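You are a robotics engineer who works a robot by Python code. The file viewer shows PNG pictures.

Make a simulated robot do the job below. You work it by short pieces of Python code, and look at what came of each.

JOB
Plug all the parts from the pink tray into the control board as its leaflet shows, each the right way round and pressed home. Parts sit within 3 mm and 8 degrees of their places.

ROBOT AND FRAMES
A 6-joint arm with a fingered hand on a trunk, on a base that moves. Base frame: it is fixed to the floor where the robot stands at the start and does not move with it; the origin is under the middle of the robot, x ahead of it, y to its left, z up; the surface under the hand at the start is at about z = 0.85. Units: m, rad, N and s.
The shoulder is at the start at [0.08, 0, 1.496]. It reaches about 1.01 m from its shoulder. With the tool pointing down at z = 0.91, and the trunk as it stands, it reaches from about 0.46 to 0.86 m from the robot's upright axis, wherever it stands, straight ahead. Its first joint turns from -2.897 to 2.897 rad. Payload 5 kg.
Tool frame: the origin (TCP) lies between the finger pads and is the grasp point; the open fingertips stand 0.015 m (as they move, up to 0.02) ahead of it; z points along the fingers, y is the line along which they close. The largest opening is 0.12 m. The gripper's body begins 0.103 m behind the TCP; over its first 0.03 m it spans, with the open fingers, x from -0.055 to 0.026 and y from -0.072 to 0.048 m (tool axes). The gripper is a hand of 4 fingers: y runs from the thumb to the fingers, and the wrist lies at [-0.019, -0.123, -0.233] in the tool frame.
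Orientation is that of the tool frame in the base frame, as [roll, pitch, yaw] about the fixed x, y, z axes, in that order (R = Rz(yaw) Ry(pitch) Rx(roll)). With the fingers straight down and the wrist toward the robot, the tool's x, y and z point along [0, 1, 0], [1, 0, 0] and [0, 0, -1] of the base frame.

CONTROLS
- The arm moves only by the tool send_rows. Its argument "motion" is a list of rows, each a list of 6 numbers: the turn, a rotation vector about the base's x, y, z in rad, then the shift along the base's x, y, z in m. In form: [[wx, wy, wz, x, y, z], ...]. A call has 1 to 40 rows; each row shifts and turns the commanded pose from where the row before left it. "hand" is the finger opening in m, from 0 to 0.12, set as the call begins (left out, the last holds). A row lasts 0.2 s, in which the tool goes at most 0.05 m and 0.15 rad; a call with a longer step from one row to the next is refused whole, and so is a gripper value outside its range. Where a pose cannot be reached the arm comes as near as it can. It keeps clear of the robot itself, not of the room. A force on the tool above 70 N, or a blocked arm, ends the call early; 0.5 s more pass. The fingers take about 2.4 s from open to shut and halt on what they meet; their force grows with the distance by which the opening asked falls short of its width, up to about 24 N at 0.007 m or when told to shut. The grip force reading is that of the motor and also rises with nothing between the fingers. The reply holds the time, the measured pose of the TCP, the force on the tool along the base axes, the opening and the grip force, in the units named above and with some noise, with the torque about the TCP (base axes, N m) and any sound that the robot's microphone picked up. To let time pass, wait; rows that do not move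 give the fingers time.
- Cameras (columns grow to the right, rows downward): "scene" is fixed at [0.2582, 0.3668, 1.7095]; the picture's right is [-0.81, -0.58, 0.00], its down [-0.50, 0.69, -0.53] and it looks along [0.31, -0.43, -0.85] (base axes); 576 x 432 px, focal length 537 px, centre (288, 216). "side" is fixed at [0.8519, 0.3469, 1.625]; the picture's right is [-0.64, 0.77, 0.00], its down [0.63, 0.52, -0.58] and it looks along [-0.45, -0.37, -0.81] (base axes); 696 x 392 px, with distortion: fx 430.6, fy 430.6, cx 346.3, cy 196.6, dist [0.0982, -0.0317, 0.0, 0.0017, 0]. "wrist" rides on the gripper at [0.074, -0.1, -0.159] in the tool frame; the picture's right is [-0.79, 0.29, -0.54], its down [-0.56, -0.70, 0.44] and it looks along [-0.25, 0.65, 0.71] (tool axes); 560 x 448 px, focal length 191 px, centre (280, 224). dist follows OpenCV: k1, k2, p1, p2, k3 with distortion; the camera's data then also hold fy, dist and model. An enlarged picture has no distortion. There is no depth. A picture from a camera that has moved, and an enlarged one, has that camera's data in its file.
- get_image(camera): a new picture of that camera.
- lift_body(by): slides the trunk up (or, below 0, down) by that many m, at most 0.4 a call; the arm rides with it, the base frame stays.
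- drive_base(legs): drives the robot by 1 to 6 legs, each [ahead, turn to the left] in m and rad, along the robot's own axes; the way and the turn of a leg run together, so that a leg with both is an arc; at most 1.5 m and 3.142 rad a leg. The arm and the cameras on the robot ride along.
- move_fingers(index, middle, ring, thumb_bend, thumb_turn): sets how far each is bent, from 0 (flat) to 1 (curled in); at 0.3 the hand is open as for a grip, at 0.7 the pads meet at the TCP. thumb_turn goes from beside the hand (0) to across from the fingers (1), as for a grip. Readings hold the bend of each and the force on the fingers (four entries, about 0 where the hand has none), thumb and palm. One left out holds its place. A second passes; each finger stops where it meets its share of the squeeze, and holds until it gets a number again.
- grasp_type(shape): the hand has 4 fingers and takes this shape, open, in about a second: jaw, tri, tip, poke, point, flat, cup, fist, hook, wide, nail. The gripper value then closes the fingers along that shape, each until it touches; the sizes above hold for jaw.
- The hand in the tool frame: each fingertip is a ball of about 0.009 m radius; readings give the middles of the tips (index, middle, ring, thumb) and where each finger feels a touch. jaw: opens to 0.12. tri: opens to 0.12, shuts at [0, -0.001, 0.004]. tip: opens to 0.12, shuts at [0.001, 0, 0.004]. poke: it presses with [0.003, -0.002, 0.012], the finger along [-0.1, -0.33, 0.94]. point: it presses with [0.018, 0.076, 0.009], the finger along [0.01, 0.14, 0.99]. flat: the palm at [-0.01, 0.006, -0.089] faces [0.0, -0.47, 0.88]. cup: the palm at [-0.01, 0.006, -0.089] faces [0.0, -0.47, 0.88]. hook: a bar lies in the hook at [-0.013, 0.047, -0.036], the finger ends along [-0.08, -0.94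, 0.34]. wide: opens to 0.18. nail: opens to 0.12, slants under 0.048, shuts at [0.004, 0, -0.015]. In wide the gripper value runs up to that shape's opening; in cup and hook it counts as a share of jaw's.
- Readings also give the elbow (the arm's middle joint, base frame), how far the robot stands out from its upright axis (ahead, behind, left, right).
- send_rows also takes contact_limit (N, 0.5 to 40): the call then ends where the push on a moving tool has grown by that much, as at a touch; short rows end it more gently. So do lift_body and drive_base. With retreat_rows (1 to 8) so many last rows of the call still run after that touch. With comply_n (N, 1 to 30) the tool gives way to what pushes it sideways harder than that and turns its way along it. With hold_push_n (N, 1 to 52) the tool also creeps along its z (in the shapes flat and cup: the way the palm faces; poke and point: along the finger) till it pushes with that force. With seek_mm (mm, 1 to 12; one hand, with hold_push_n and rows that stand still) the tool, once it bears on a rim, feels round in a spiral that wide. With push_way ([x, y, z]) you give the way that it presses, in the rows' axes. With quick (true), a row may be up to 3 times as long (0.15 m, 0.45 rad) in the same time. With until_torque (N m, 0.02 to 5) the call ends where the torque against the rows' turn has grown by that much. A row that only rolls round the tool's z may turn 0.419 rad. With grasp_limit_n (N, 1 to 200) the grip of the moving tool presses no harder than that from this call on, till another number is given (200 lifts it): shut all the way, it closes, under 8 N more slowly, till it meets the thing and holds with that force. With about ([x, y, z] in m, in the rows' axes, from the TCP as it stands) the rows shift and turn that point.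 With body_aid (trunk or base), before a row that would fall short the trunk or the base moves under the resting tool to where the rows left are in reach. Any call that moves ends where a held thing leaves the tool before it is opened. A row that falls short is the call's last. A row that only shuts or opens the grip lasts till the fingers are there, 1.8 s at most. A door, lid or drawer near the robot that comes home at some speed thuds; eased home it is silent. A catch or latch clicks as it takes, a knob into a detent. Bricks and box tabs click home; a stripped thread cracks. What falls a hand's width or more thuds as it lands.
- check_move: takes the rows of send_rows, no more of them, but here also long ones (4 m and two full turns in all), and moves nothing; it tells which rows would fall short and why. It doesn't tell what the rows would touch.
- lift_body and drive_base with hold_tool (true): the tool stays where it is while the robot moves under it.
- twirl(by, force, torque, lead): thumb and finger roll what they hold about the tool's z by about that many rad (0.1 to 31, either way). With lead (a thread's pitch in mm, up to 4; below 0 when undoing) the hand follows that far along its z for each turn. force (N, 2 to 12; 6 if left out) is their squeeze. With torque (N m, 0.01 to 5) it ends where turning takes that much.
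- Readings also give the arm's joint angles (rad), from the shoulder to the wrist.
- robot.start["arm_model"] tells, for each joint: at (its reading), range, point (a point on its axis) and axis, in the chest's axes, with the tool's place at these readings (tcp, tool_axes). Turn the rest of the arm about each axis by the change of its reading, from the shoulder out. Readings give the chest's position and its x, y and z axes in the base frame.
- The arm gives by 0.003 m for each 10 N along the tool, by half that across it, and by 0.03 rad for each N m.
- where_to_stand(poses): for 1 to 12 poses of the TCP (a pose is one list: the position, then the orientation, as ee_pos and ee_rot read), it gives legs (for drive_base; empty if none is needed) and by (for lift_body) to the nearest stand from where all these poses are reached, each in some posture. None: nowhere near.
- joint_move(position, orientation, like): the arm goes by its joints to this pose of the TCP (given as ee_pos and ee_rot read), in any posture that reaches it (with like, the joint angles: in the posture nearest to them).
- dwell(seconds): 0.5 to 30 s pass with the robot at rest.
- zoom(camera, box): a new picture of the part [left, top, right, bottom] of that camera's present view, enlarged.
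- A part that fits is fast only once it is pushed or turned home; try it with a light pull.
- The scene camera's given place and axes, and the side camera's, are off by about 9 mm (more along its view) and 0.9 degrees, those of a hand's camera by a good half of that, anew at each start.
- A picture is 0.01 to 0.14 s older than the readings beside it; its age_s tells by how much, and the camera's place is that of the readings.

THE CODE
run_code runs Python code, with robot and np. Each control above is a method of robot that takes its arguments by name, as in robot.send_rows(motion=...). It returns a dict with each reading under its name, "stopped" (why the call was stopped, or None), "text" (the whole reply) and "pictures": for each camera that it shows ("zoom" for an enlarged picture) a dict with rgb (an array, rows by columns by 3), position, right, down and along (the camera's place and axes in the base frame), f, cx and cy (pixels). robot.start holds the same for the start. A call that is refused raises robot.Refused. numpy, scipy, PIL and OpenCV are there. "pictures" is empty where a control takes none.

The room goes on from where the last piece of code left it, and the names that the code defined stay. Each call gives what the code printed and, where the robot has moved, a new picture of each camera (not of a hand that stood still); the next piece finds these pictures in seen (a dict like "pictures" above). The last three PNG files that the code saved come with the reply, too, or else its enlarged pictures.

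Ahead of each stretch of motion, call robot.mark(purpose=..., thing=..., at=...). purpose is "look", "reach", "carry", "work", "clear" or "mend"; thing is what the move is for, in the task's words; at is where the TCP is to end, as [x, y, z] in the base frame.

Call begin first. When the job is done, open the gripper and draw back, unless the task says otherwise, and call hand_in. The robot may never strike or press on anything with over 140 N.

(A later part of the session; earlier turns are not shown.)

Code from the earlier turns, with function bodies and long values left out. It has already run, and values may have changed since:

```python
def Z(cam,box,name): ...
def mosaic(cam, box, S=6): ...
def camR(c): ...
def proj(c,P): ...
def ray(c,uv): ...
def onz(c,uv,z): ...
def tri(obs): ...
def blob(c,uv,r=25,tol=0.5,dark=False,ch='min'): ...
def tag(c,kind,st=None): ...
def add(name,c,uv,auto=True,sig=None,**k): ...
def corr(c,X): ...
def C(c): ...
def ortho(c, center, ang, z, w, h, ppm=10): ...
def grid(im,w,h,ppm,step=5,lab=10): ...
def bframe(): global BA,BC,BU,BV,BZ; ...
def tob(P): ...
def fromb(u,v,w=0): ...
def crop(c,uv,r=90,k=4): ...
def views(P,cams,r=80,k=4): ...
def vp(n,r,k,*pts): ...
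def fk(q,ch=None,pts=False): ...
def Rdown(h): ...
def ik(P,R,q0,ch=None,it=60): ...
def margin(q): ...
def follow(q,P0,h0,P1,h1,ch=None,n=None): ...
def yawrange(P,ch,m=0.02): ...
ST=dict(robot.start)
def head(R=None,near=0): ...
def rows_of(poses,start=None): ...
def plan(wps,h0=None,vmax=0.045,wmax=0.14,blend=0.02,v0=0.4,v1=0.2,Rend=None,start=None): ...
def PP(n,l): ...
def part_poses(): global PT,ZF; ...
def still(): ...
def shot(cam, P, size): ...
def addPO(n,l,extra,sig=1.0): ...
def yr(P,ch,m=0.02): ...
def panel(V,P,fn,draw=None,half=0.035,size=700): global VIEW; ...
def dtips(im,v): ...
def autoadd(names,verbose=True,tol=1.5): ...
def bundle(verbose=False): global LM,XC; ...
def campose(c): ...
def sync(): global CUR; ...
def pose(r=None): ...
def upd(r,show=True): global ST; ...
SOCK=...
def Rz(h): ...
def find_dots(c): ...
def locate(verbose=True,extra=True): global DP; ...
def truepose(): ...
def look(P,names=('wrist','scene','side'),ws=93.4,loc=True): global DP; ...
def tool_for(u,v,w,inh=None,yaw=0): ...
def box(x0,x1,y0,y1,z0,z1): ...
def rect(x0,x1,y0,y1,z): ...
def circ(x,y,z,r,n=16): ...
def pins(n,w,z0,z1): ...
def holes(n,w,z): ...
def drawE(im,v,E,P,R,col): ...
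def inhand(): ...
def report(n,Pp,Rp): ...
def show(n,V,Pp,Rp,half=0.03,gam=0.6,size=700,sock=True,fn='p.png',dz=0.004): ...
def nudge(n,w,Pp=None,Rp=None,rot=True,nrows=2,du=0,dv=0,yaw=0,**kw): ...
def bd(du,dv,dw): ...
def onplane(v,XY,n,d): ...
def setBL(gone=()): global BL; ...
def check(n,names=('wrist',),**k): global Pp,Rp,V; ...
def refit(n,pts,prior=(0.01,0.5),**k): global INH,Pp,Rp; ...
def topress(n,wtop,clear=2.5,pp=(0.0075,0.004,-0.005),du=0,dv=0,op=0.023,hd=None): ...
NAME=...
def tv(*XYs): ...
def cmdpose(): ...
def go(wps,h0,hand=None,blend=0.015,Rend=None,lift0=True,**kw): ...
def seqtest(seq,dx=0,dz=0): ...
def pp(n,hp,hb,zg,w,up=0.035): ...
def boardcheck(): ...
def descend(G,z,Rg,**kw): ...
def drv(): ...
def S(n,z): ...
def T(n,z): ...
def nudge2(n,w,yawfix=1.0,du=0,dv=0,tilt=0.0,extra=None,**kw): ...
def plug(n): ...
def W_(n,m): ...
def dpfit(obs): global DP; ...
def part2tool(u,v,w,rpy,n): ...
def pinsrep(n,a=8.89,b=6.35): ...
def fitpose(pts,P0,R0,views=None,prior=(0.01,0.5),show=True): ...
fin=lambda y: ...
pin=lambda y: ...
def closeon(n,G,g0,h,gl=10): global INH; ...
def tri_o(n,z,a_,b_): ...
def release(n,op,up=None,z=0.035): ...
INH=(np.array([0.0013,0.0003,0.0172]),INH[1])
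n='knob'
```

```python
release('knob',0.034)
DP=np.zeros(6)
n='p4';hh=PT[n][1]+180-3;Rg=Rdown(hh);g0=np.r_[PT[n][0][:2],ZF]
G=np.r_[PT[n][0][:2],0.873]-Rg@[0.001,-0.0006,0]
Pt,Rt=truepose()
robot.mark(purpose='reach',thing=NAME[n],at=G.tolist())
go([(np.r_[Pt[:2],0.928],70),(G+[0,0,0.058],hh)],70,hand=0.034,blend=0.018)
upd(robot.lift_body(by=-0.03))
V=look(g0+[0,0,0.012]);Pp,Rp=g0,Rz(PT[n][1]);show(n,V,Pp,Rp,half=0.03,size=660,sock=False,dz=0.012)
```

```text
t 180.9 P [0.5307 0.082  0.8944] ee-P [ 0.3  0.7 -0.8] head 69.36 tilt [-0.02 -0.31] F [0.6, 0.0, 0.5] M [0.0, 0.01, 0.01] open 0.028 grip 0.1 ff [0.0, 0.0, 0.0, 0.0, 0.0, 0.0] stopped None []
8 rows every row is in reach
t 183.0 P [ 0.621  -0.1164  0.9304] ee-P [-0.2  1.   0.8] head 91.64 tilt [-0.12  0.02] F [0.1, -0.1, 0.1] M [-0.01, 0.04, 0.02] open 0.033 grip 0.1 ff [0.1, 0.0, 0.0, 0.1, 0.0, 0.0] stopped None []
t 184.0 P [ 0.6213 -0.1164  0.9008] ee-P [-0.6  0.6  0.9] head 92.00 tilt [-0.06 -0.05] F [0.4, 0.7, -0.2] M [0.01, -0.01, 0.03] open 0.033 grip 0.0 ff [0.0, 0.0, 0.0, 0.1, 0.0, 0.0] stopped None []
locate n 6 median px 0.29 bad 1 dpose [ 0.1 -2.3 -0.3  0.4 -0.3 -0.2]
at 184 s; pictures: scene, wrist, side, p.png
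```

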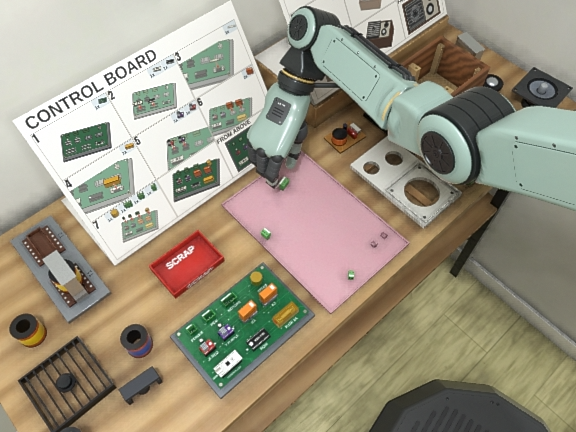

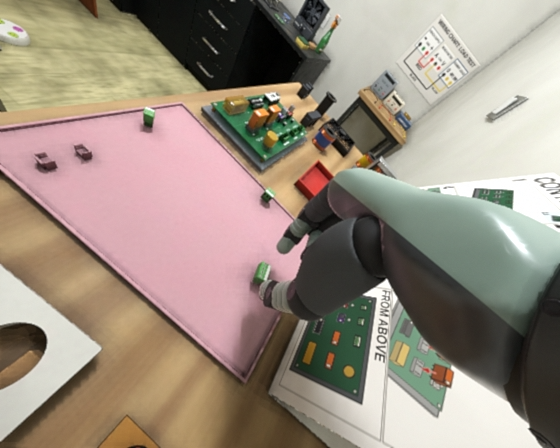

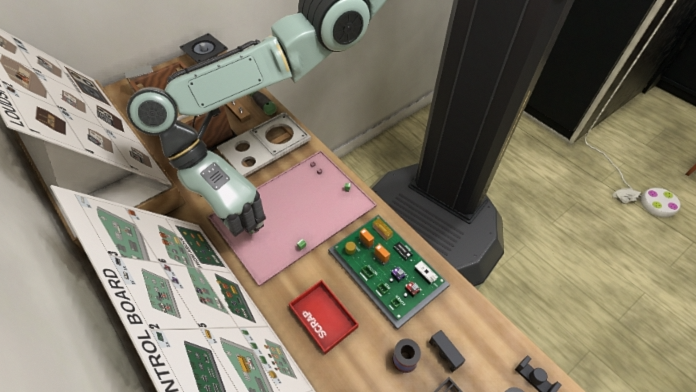

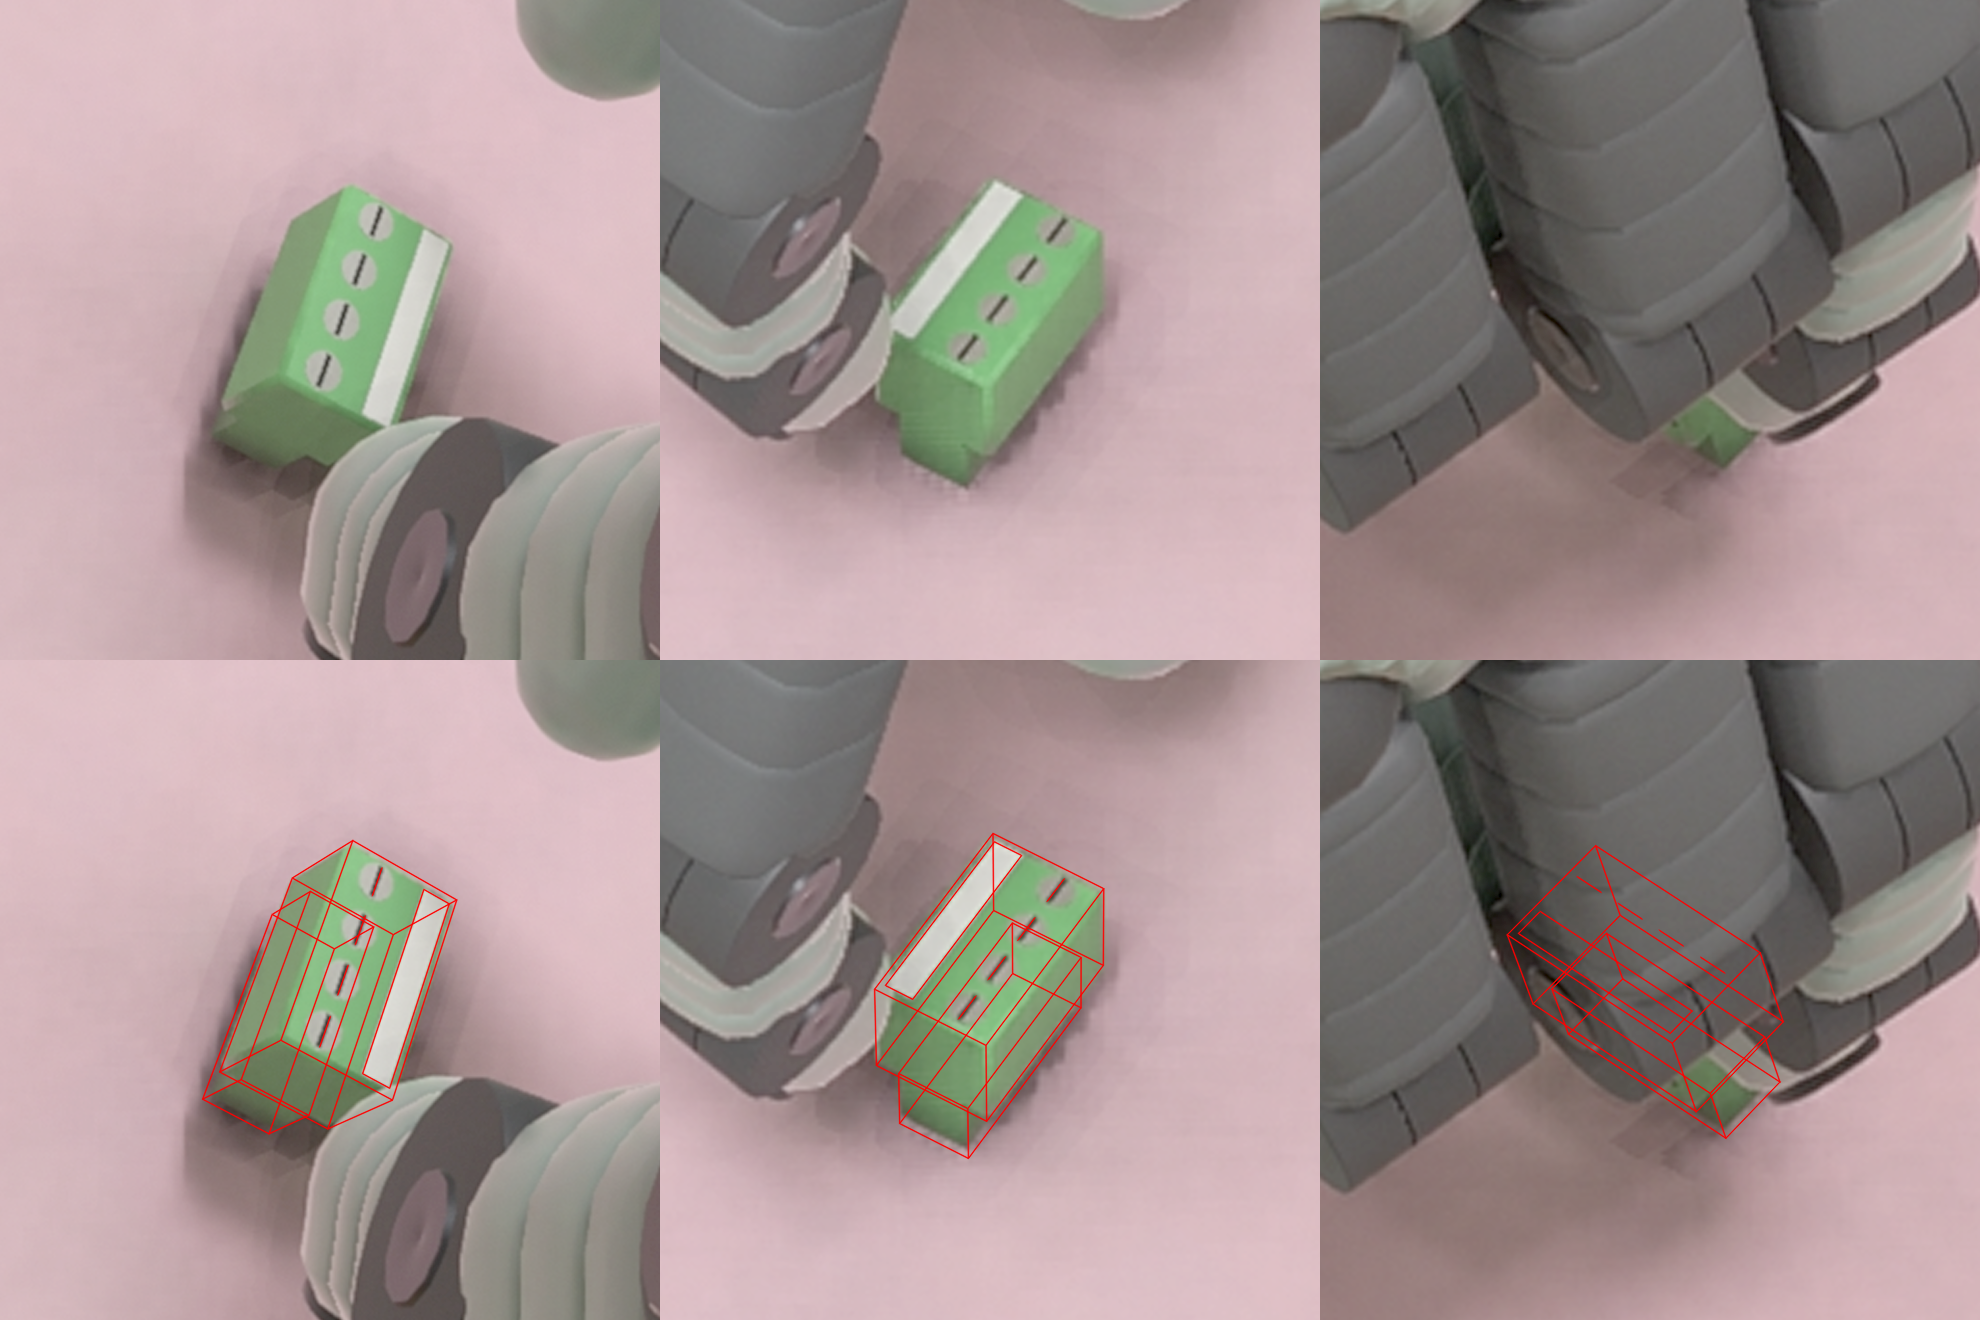

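```python
descend(G,G[2],Rg,contact_limit=5)
V=look(g0+[0,0,0.012],('wrist','scene'));Pt,Rt=truepose();print((G-Pt)*1000, Rt.T@(g0-Pt)*1000, ST['fingertips']);show(n,V,Pp,Rp,half=0.03,size=900,sock=False,dz=0.012)
```

```text
t 185.6 P [ 0.6183 -0.1166  0.8722] ee-P [1.1 2.7 0.8] head 91.42 tilt [-0.1 -0. ] F [-0.2, -0.4, 0.6] M [0.0, -0.01, 0.0] open 0.033 grip 0.1 ff [0.0, 0.0, 0.0, 0.1, 0.1, 0.0] stopped None []
locate n 7 median px 0.24 bad 2 dpose [ 0.4 -1.6 -0.1  1.1  0.6  0.4]
[ 0.1228 -0.2004  0.4513] [ 0.8772 -0.8154 19.3714] [[0.0011, 0.0257, 0.0046], [-0.0111, -0.0043, -0.0551], [-0.0335, -0.0081, -0.0651], [0.0002, -0.0264, 0.0041]]
at 186 s; pictures: scene, wrist, side, p.png
```

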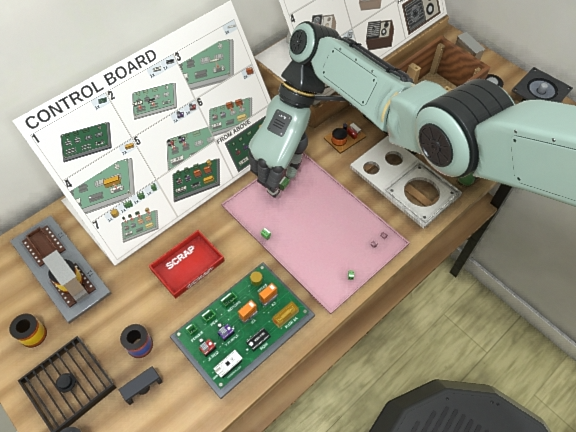

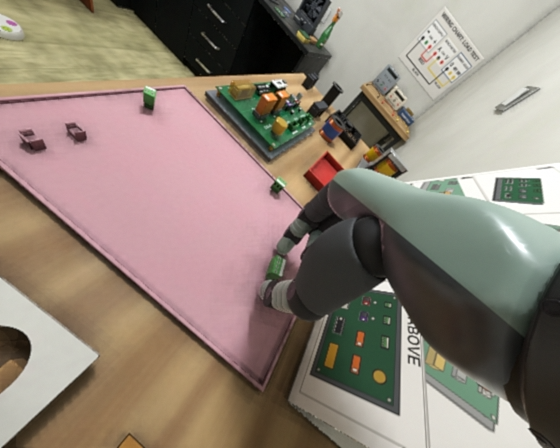

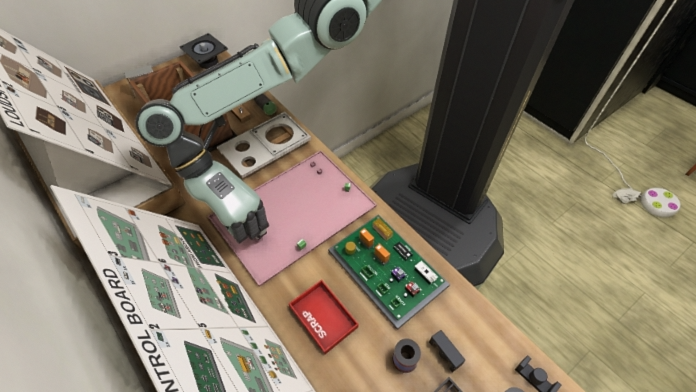

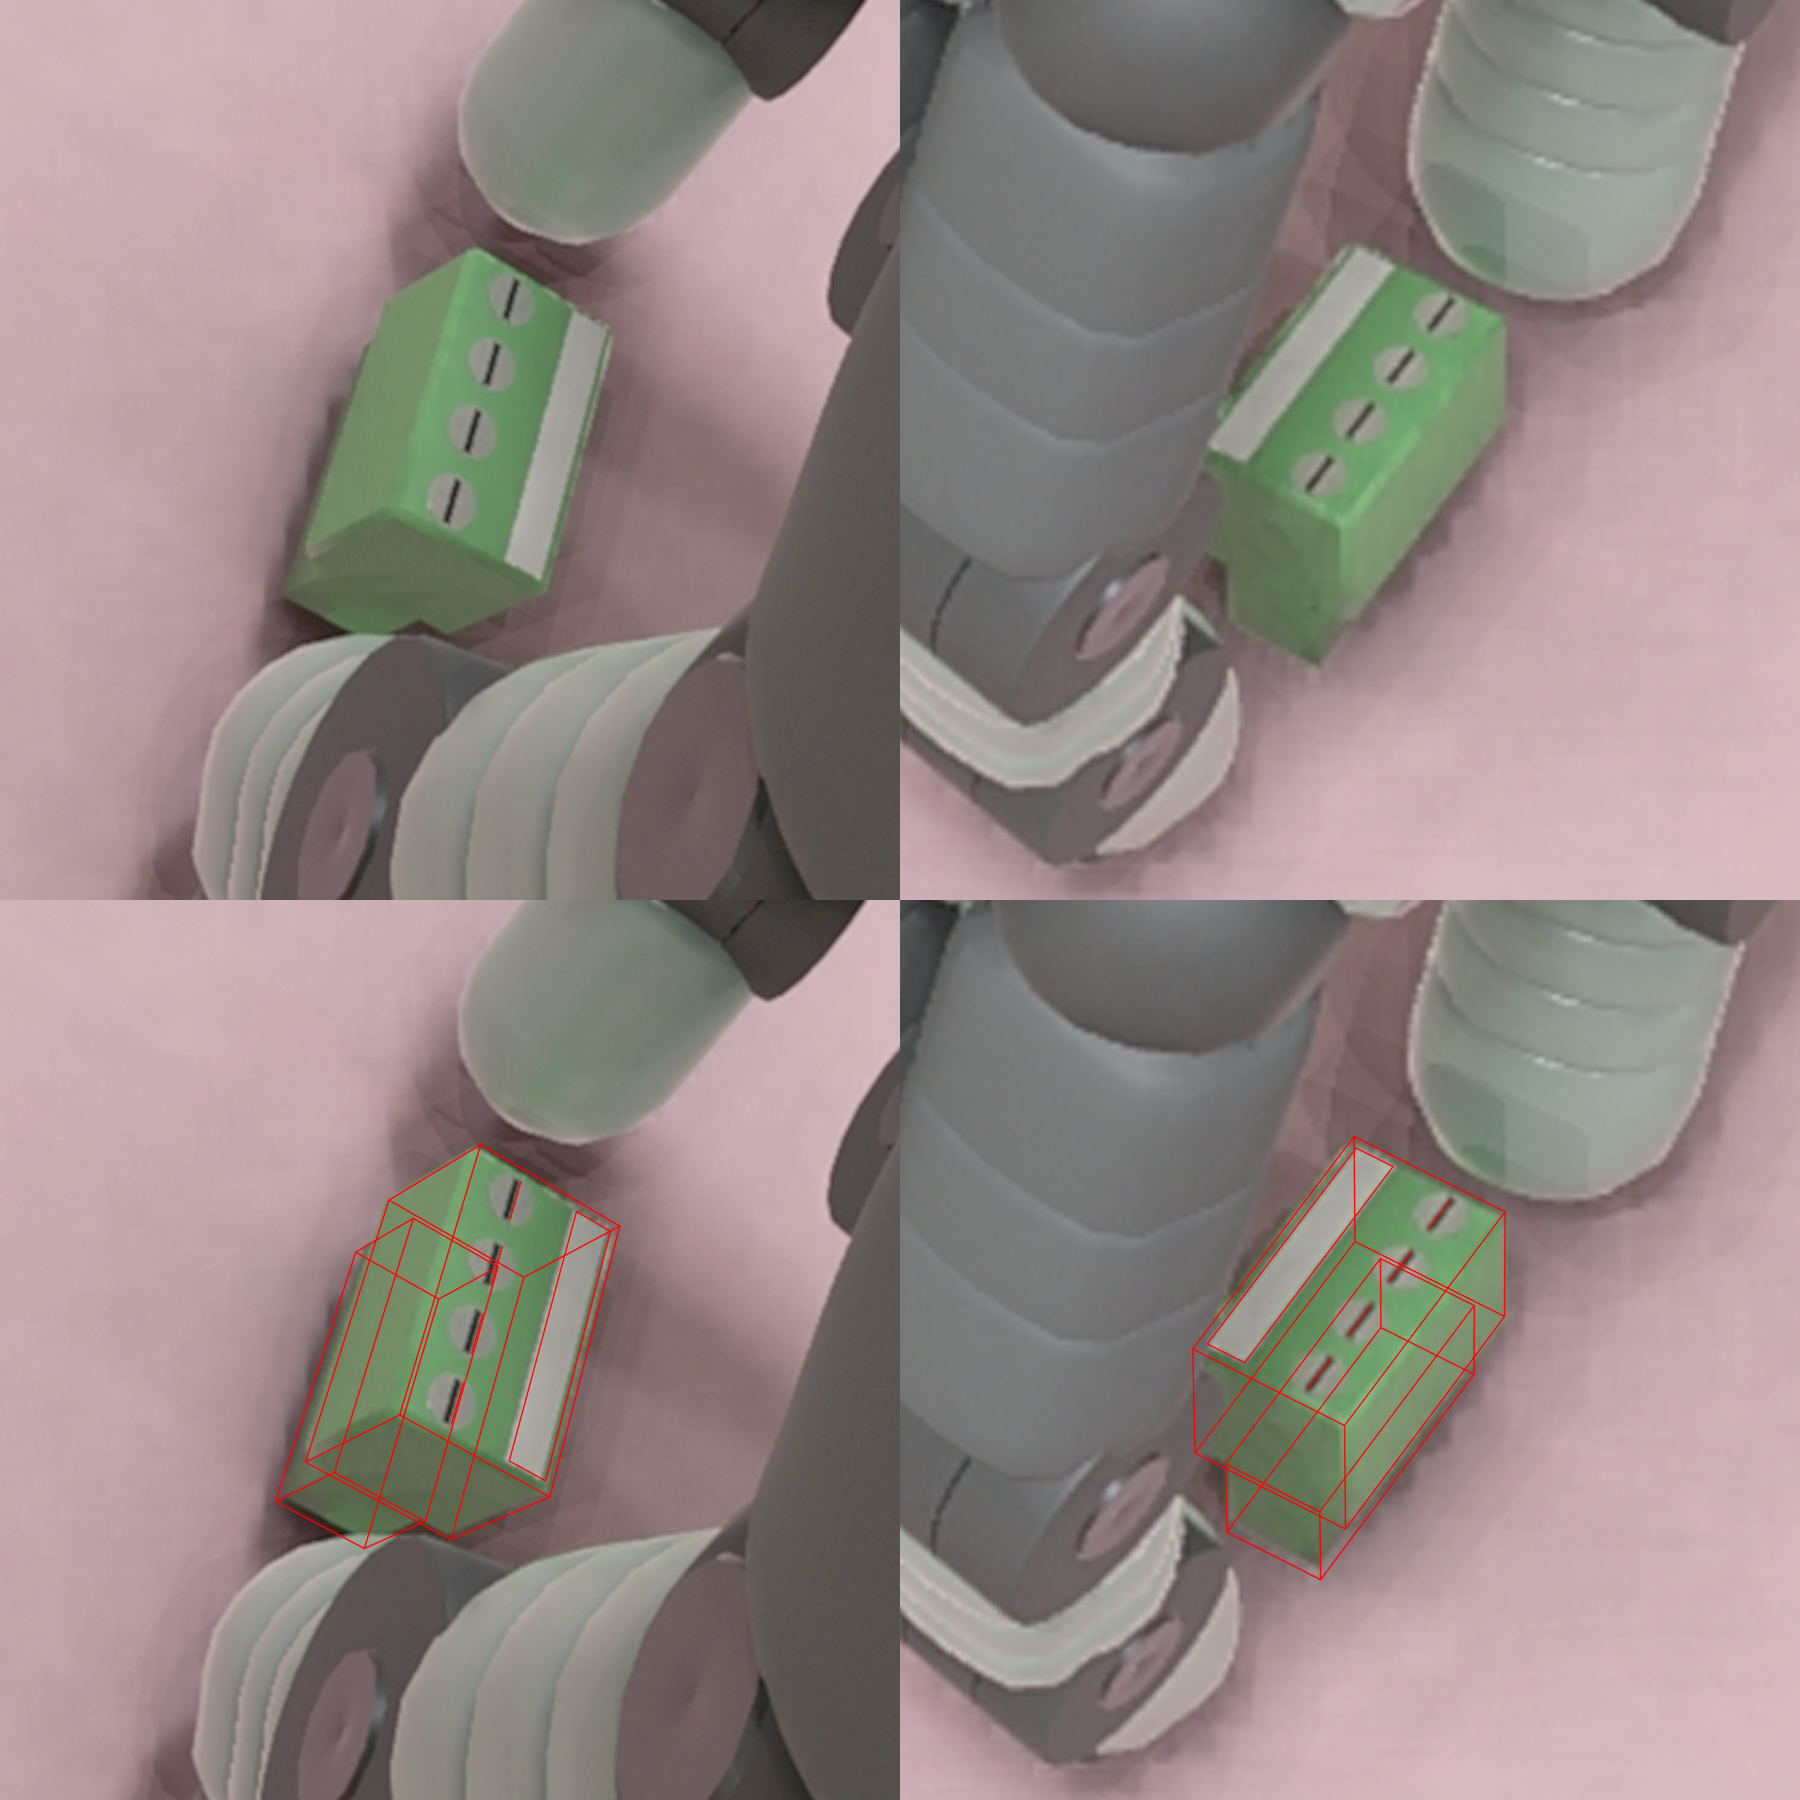

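```python
closeon(n,G,g0,PT[n][1],10)
check(n,('wrist','scene'),half=0.024,sock=False,dz=0.012)
```

```text
t 187.6 P [ 0.6187 -0.1168  0.8724] ee-P [1.  2.8 0.8] head 91.42 tilt [-0.04 -0.03] F [-0.3, 0.7, -0.1] M [-0.01, -0.02, 0.01] open 0.0141 grip 9.4 ff [9.9, 0.1, 0.0, 0.0, 9.9, 0.0] stopped None ['mean force: [0.09, -0.02, 0.14]', 'touch: [[0.0013, 0.0086, 0.0051], -, -, [0.0003, -0.0112, 0.0028]]']
[[0.0018, 0.015, 0.0045], [-0.0111, -0.0045, -0.0681], [-0.0328, -0.0065, -0.0748], [-0.0002, -0.019, 0.0031]]
locate n 6 median px 0.23 bad 1 dpose [ 0.4 -1.7 -0.1  1.1  0.6  0.4]
[ 1.3297 -0.567  19.6243]
locate n 6 median px 0.23 bad 1 dpose [ 0.3 -1.8 -0.1  1.1  0.6  0.4]
p4 du,dv,w (mm) [234.76 122.23 -18.11] roll,pitch,yaw [ 0.  -0.  16.2]
at 188 s; pictures: scene, wrist, side, p.png
```

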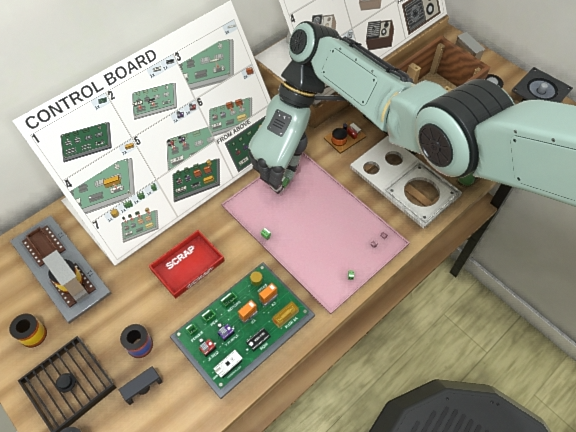

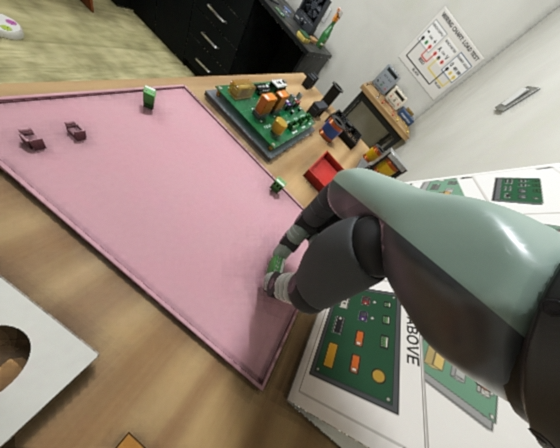

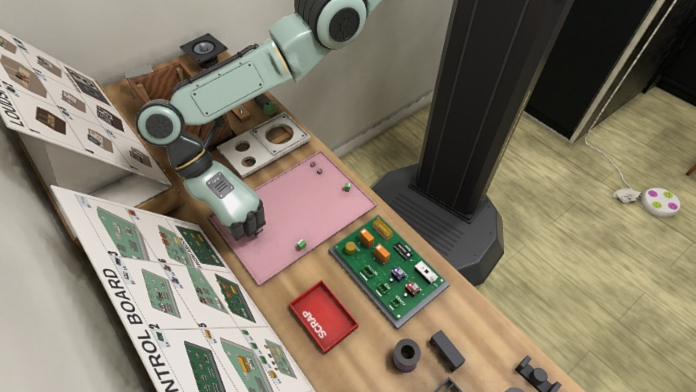

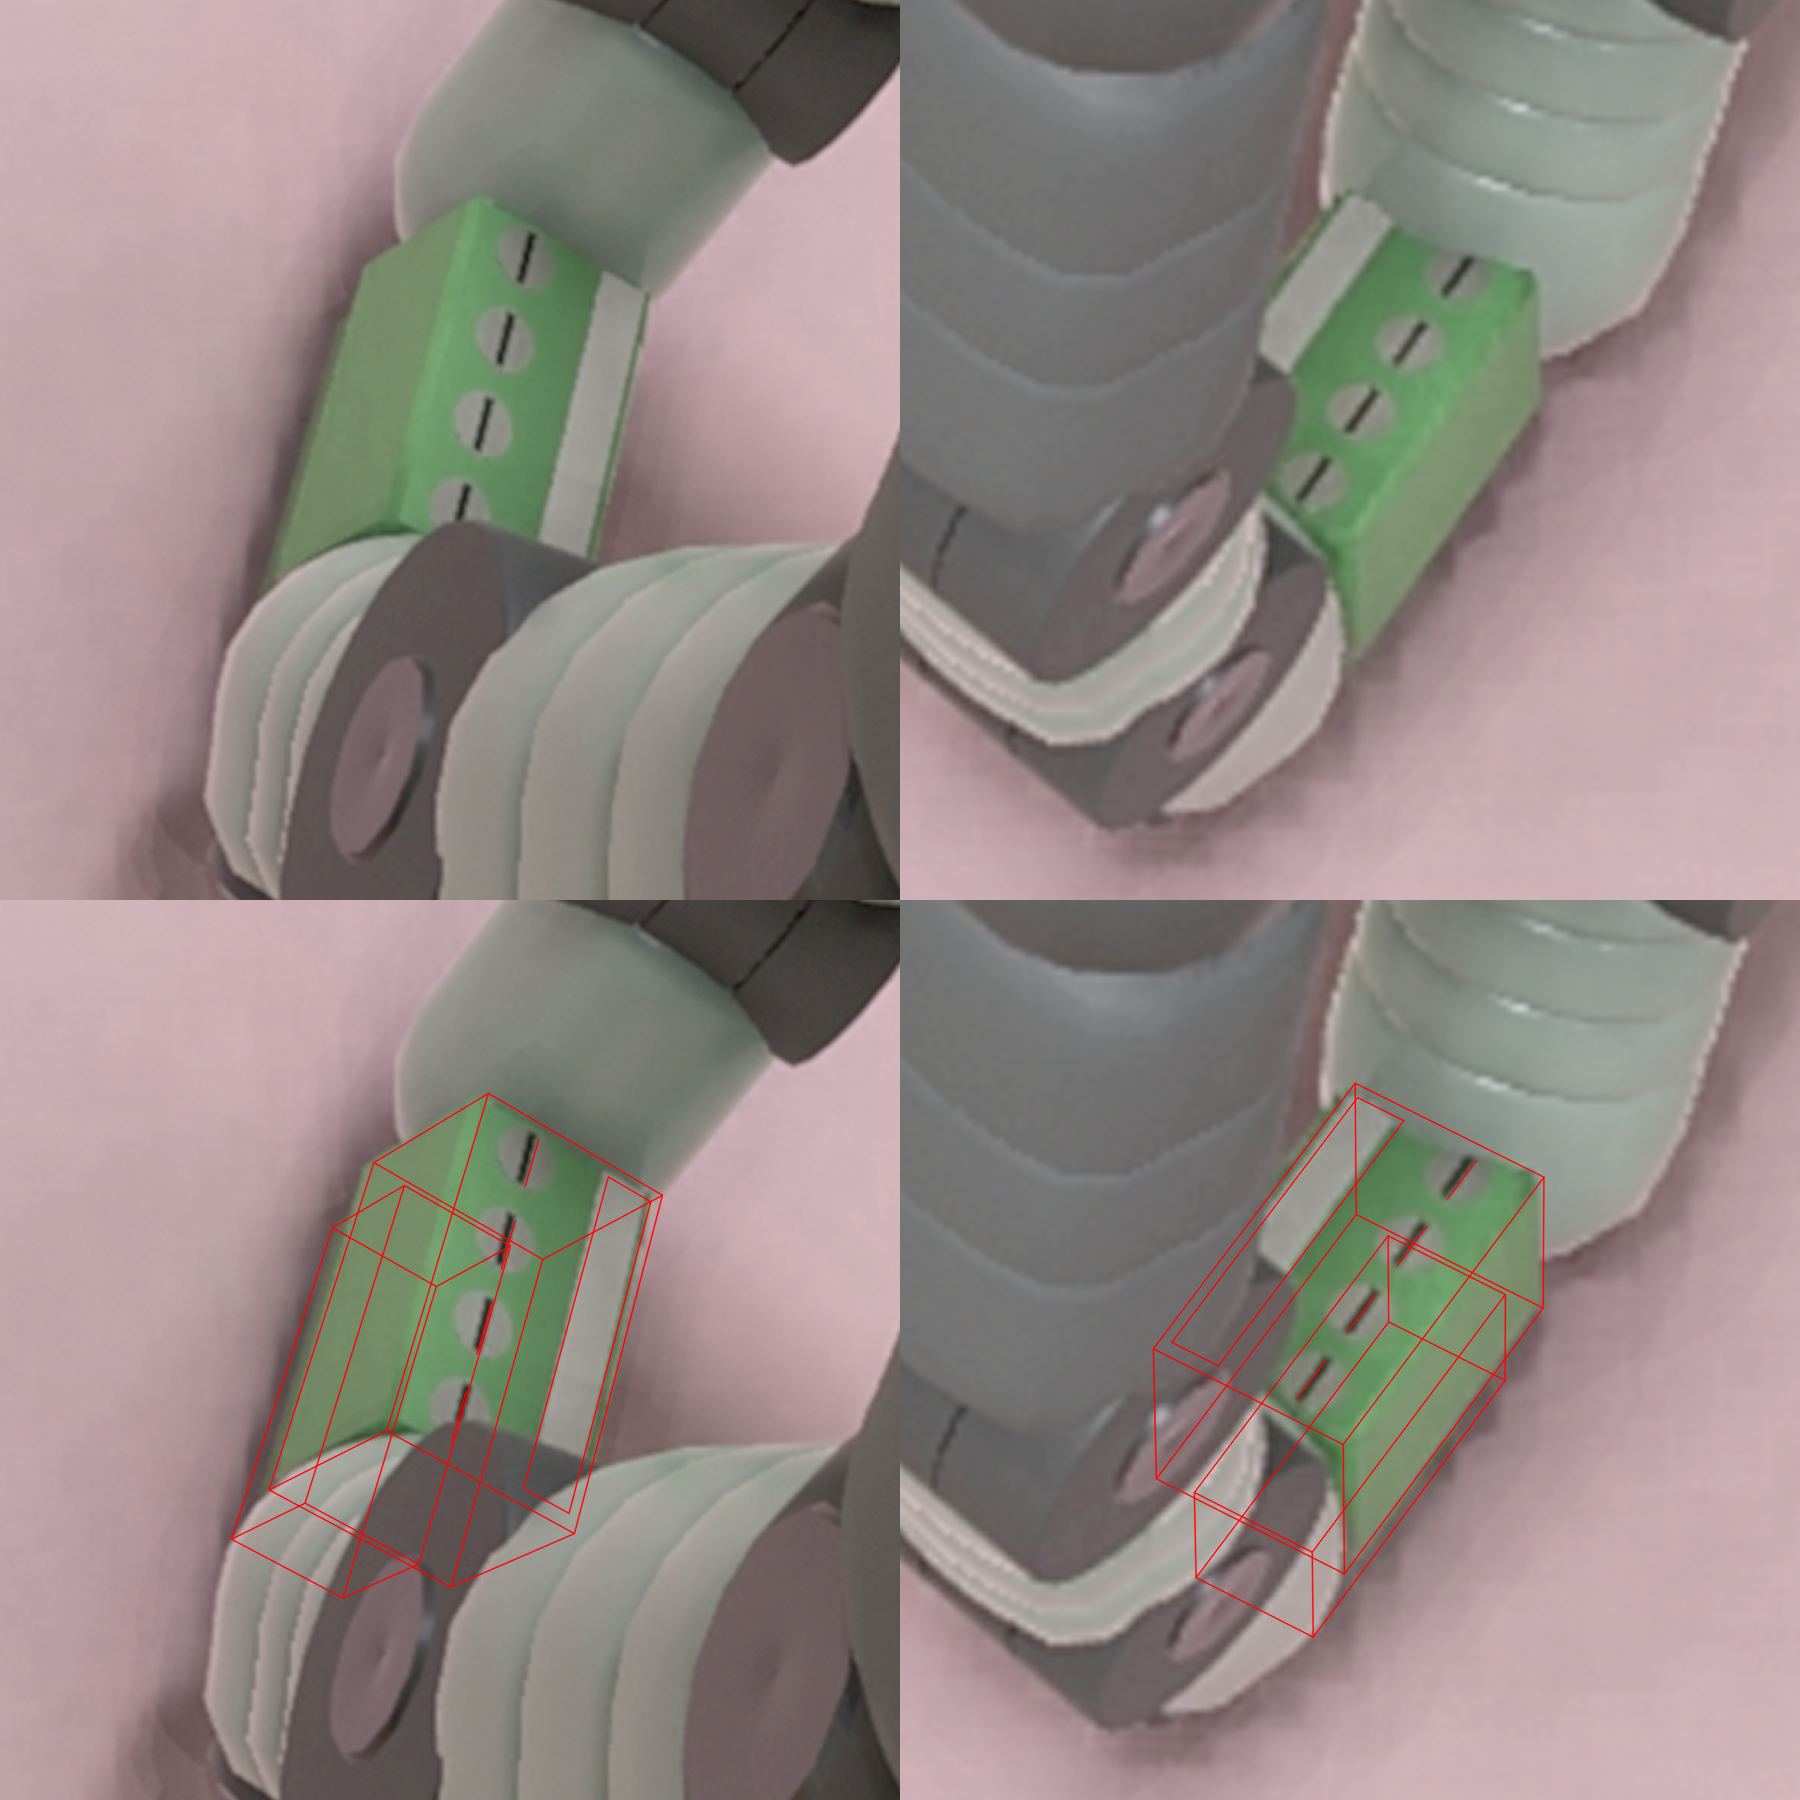

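```python
INH=(INH[0],INH[1]@Rz(1.5))
G,Rg=tool_for(*SOCK[n],14.5);Pt,Rt=truepose();hg=head(Rg,near=76);print(G,hg)
robot.mark(purpose='carry',thing=NAME[n],at=tool_for(*SOCK[n],2)[0].tolist())
go([(np.r_[Pt[:2],0.925],91),(np.r_[G[:2],0.934],hg),(G,hg)],91,blend=0.02,Rend=Rg)
check(n,('wrist','scene'),half=0.026,dz=0.006)
```

```text
[0.5473 0.1379 0.9054] 73.68972341788862
10 rows every row is in reach
t 190.1 P [0.5466 0.1384 0.9049] ee-P [-1.2  0.   1.2] head 74.04 tilt [-0.   -0.02] F [-0.4, 0.3, -0.1] M [-0.01, 0.05, -0.01] open 0.0122 grip 10.0 ff [10.3, 0.0, 0.1, 0.0, 10.3, 0.0] stopped None ['touch: [[0.0008, 0.009, 0.0051], -, -, [0.0008, -0.0107, 0.004]]']
locate n 22 median px 0.22 bad 1 dpose [-0.5  1.7 -0.5  0.4 -0.5  0.3]
p4 du,dv,w (mm) [ 0.02 -0.34 14.23] roll,pitch,yaw [-0.1 -0.1  0.3]
at 190 s; pictures: scene, wrist, side, p.png
```

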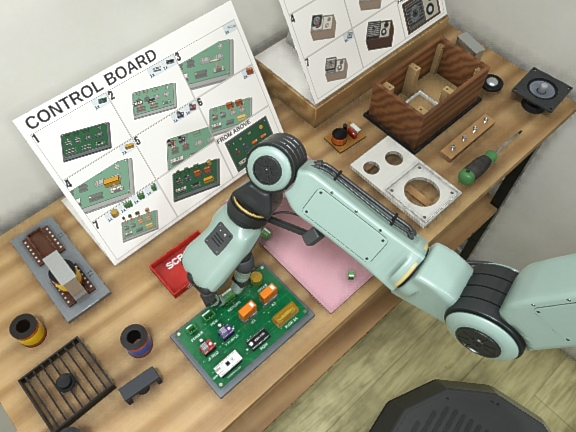

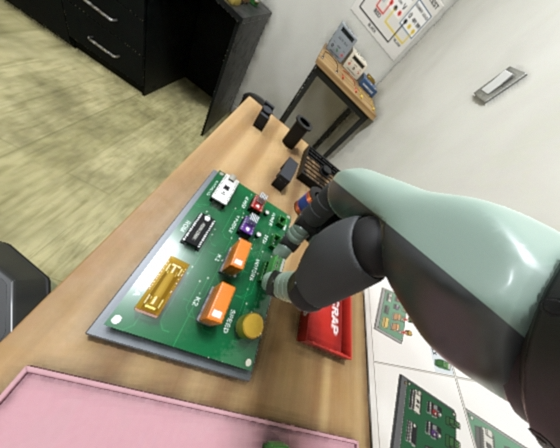

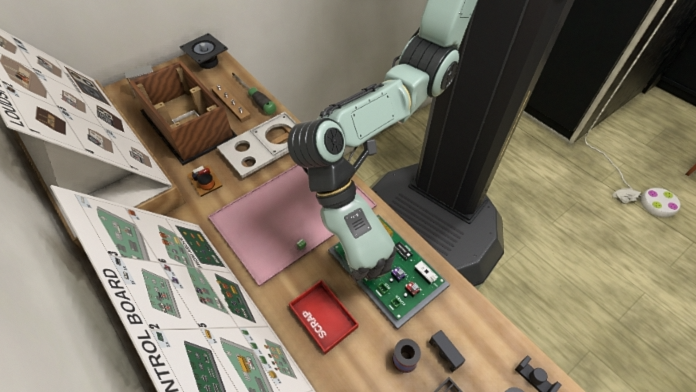

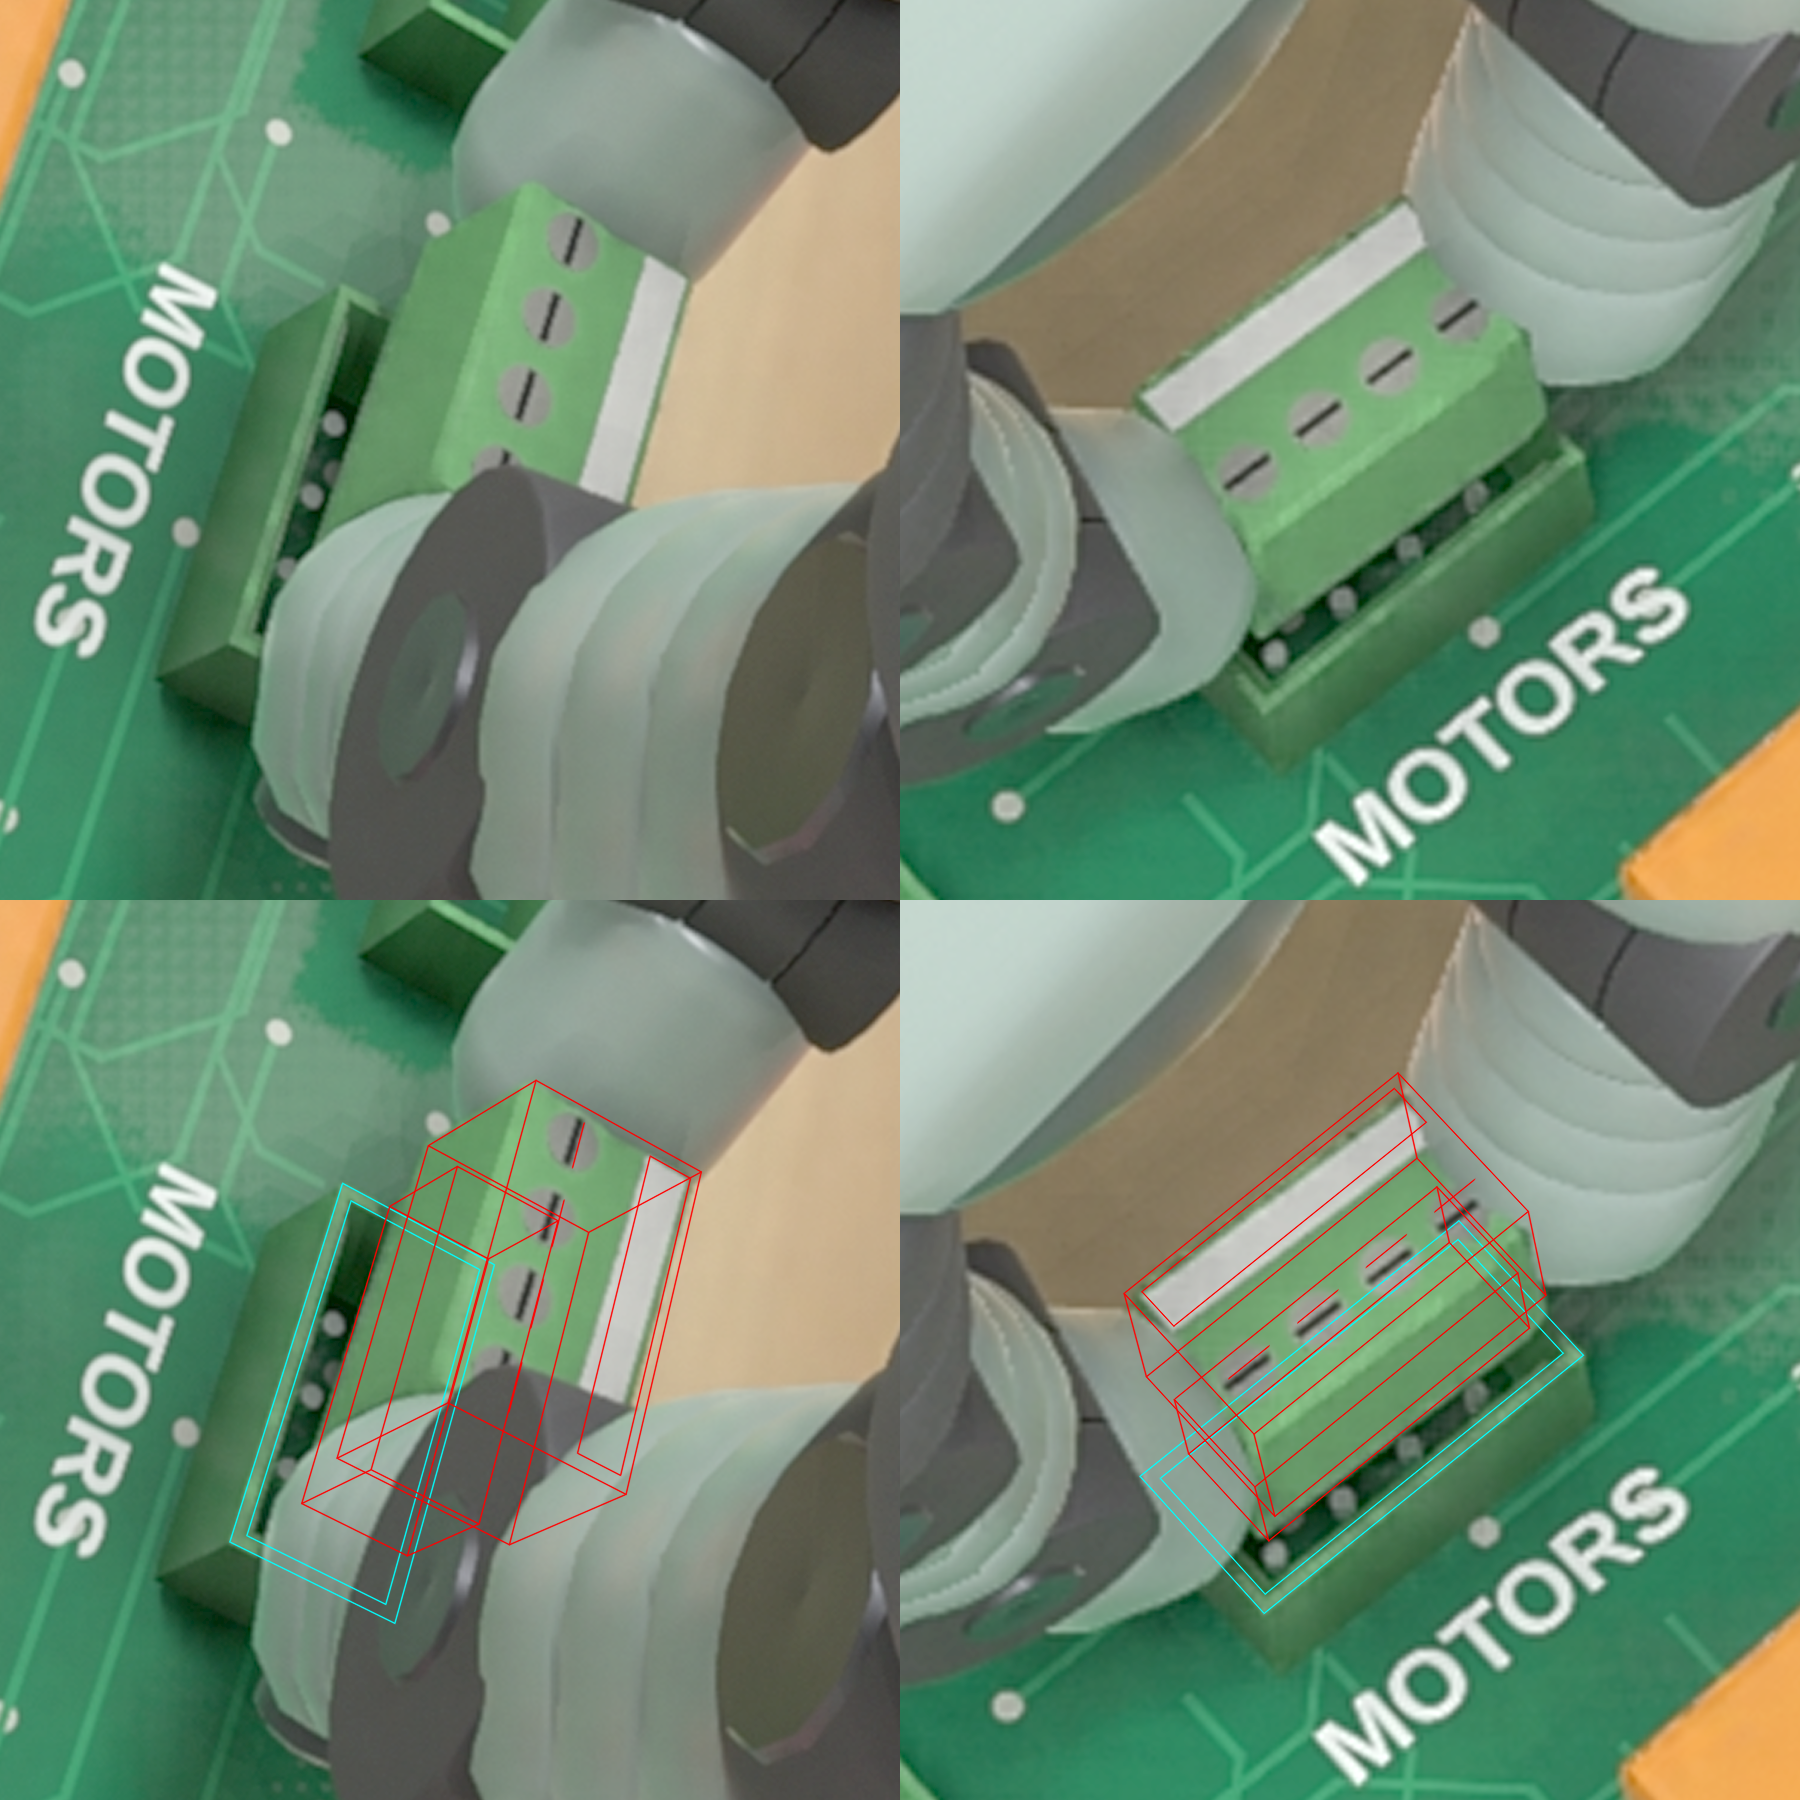

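```python
z=20.2
pts=[((-7.62,-2.35,z),(573,241)),((-2.54,-2.35,z),(550,318)),((2.54,-2.35,z),(525,397)),((-9.36,2.35,20.1),(647,256)),((-9.36,5.25,20.1),(686,278)),
((-9.36,2.35,20.1),(9.36,2.35,20.1),(580,484)),((-9.36,5.25,20.1),(9.36,5.25,20.1),(621,499)),
((-7.62,-2.35,z),(1247,471)),((-2.54,-2.35,z),(1318,419)),((2.54,-2.35,z),(1389,367)),((7.62,-2.35,z),(1457,317)),((-9.36,2.35,20.1),(1174,430)),((-9.36,5.25,20.1),(1143,397)),((9.36,5.25,20.1),(1403,204)),
((-10.16,-5.9,8.3),(10.16,-5.9,8.3),(424,250)),((-10.16,-5.9,8.3),(10.16,-5.9,8.3),(1300,613)),((-10.16,-5.9,8.3),(10.16,-5.9,8.3),(1500,461))]
refit(n,pts,half=0.026,dz=0.006)
```

```text
fit P [0.5447 0.1389 0.8849] rpy [  -1.8    1.8 -103.4] res [2, 0, 0, 0, 0, 0, -1, -1, -1, 1, -4, -1, -1, -1, 0, -1, -1, -1, 2, -3, -1, 2, 0, 0, 0, 3, -3, 6, 3]
p4 du,dv,w (mm) [-0.92 -1.35 13.62] roll,pitch,yaw [-1.8  1.8 -1.8]
INH [ 2.4125  0.2967 20.2325]
at 190 s; pictures: p.png
```

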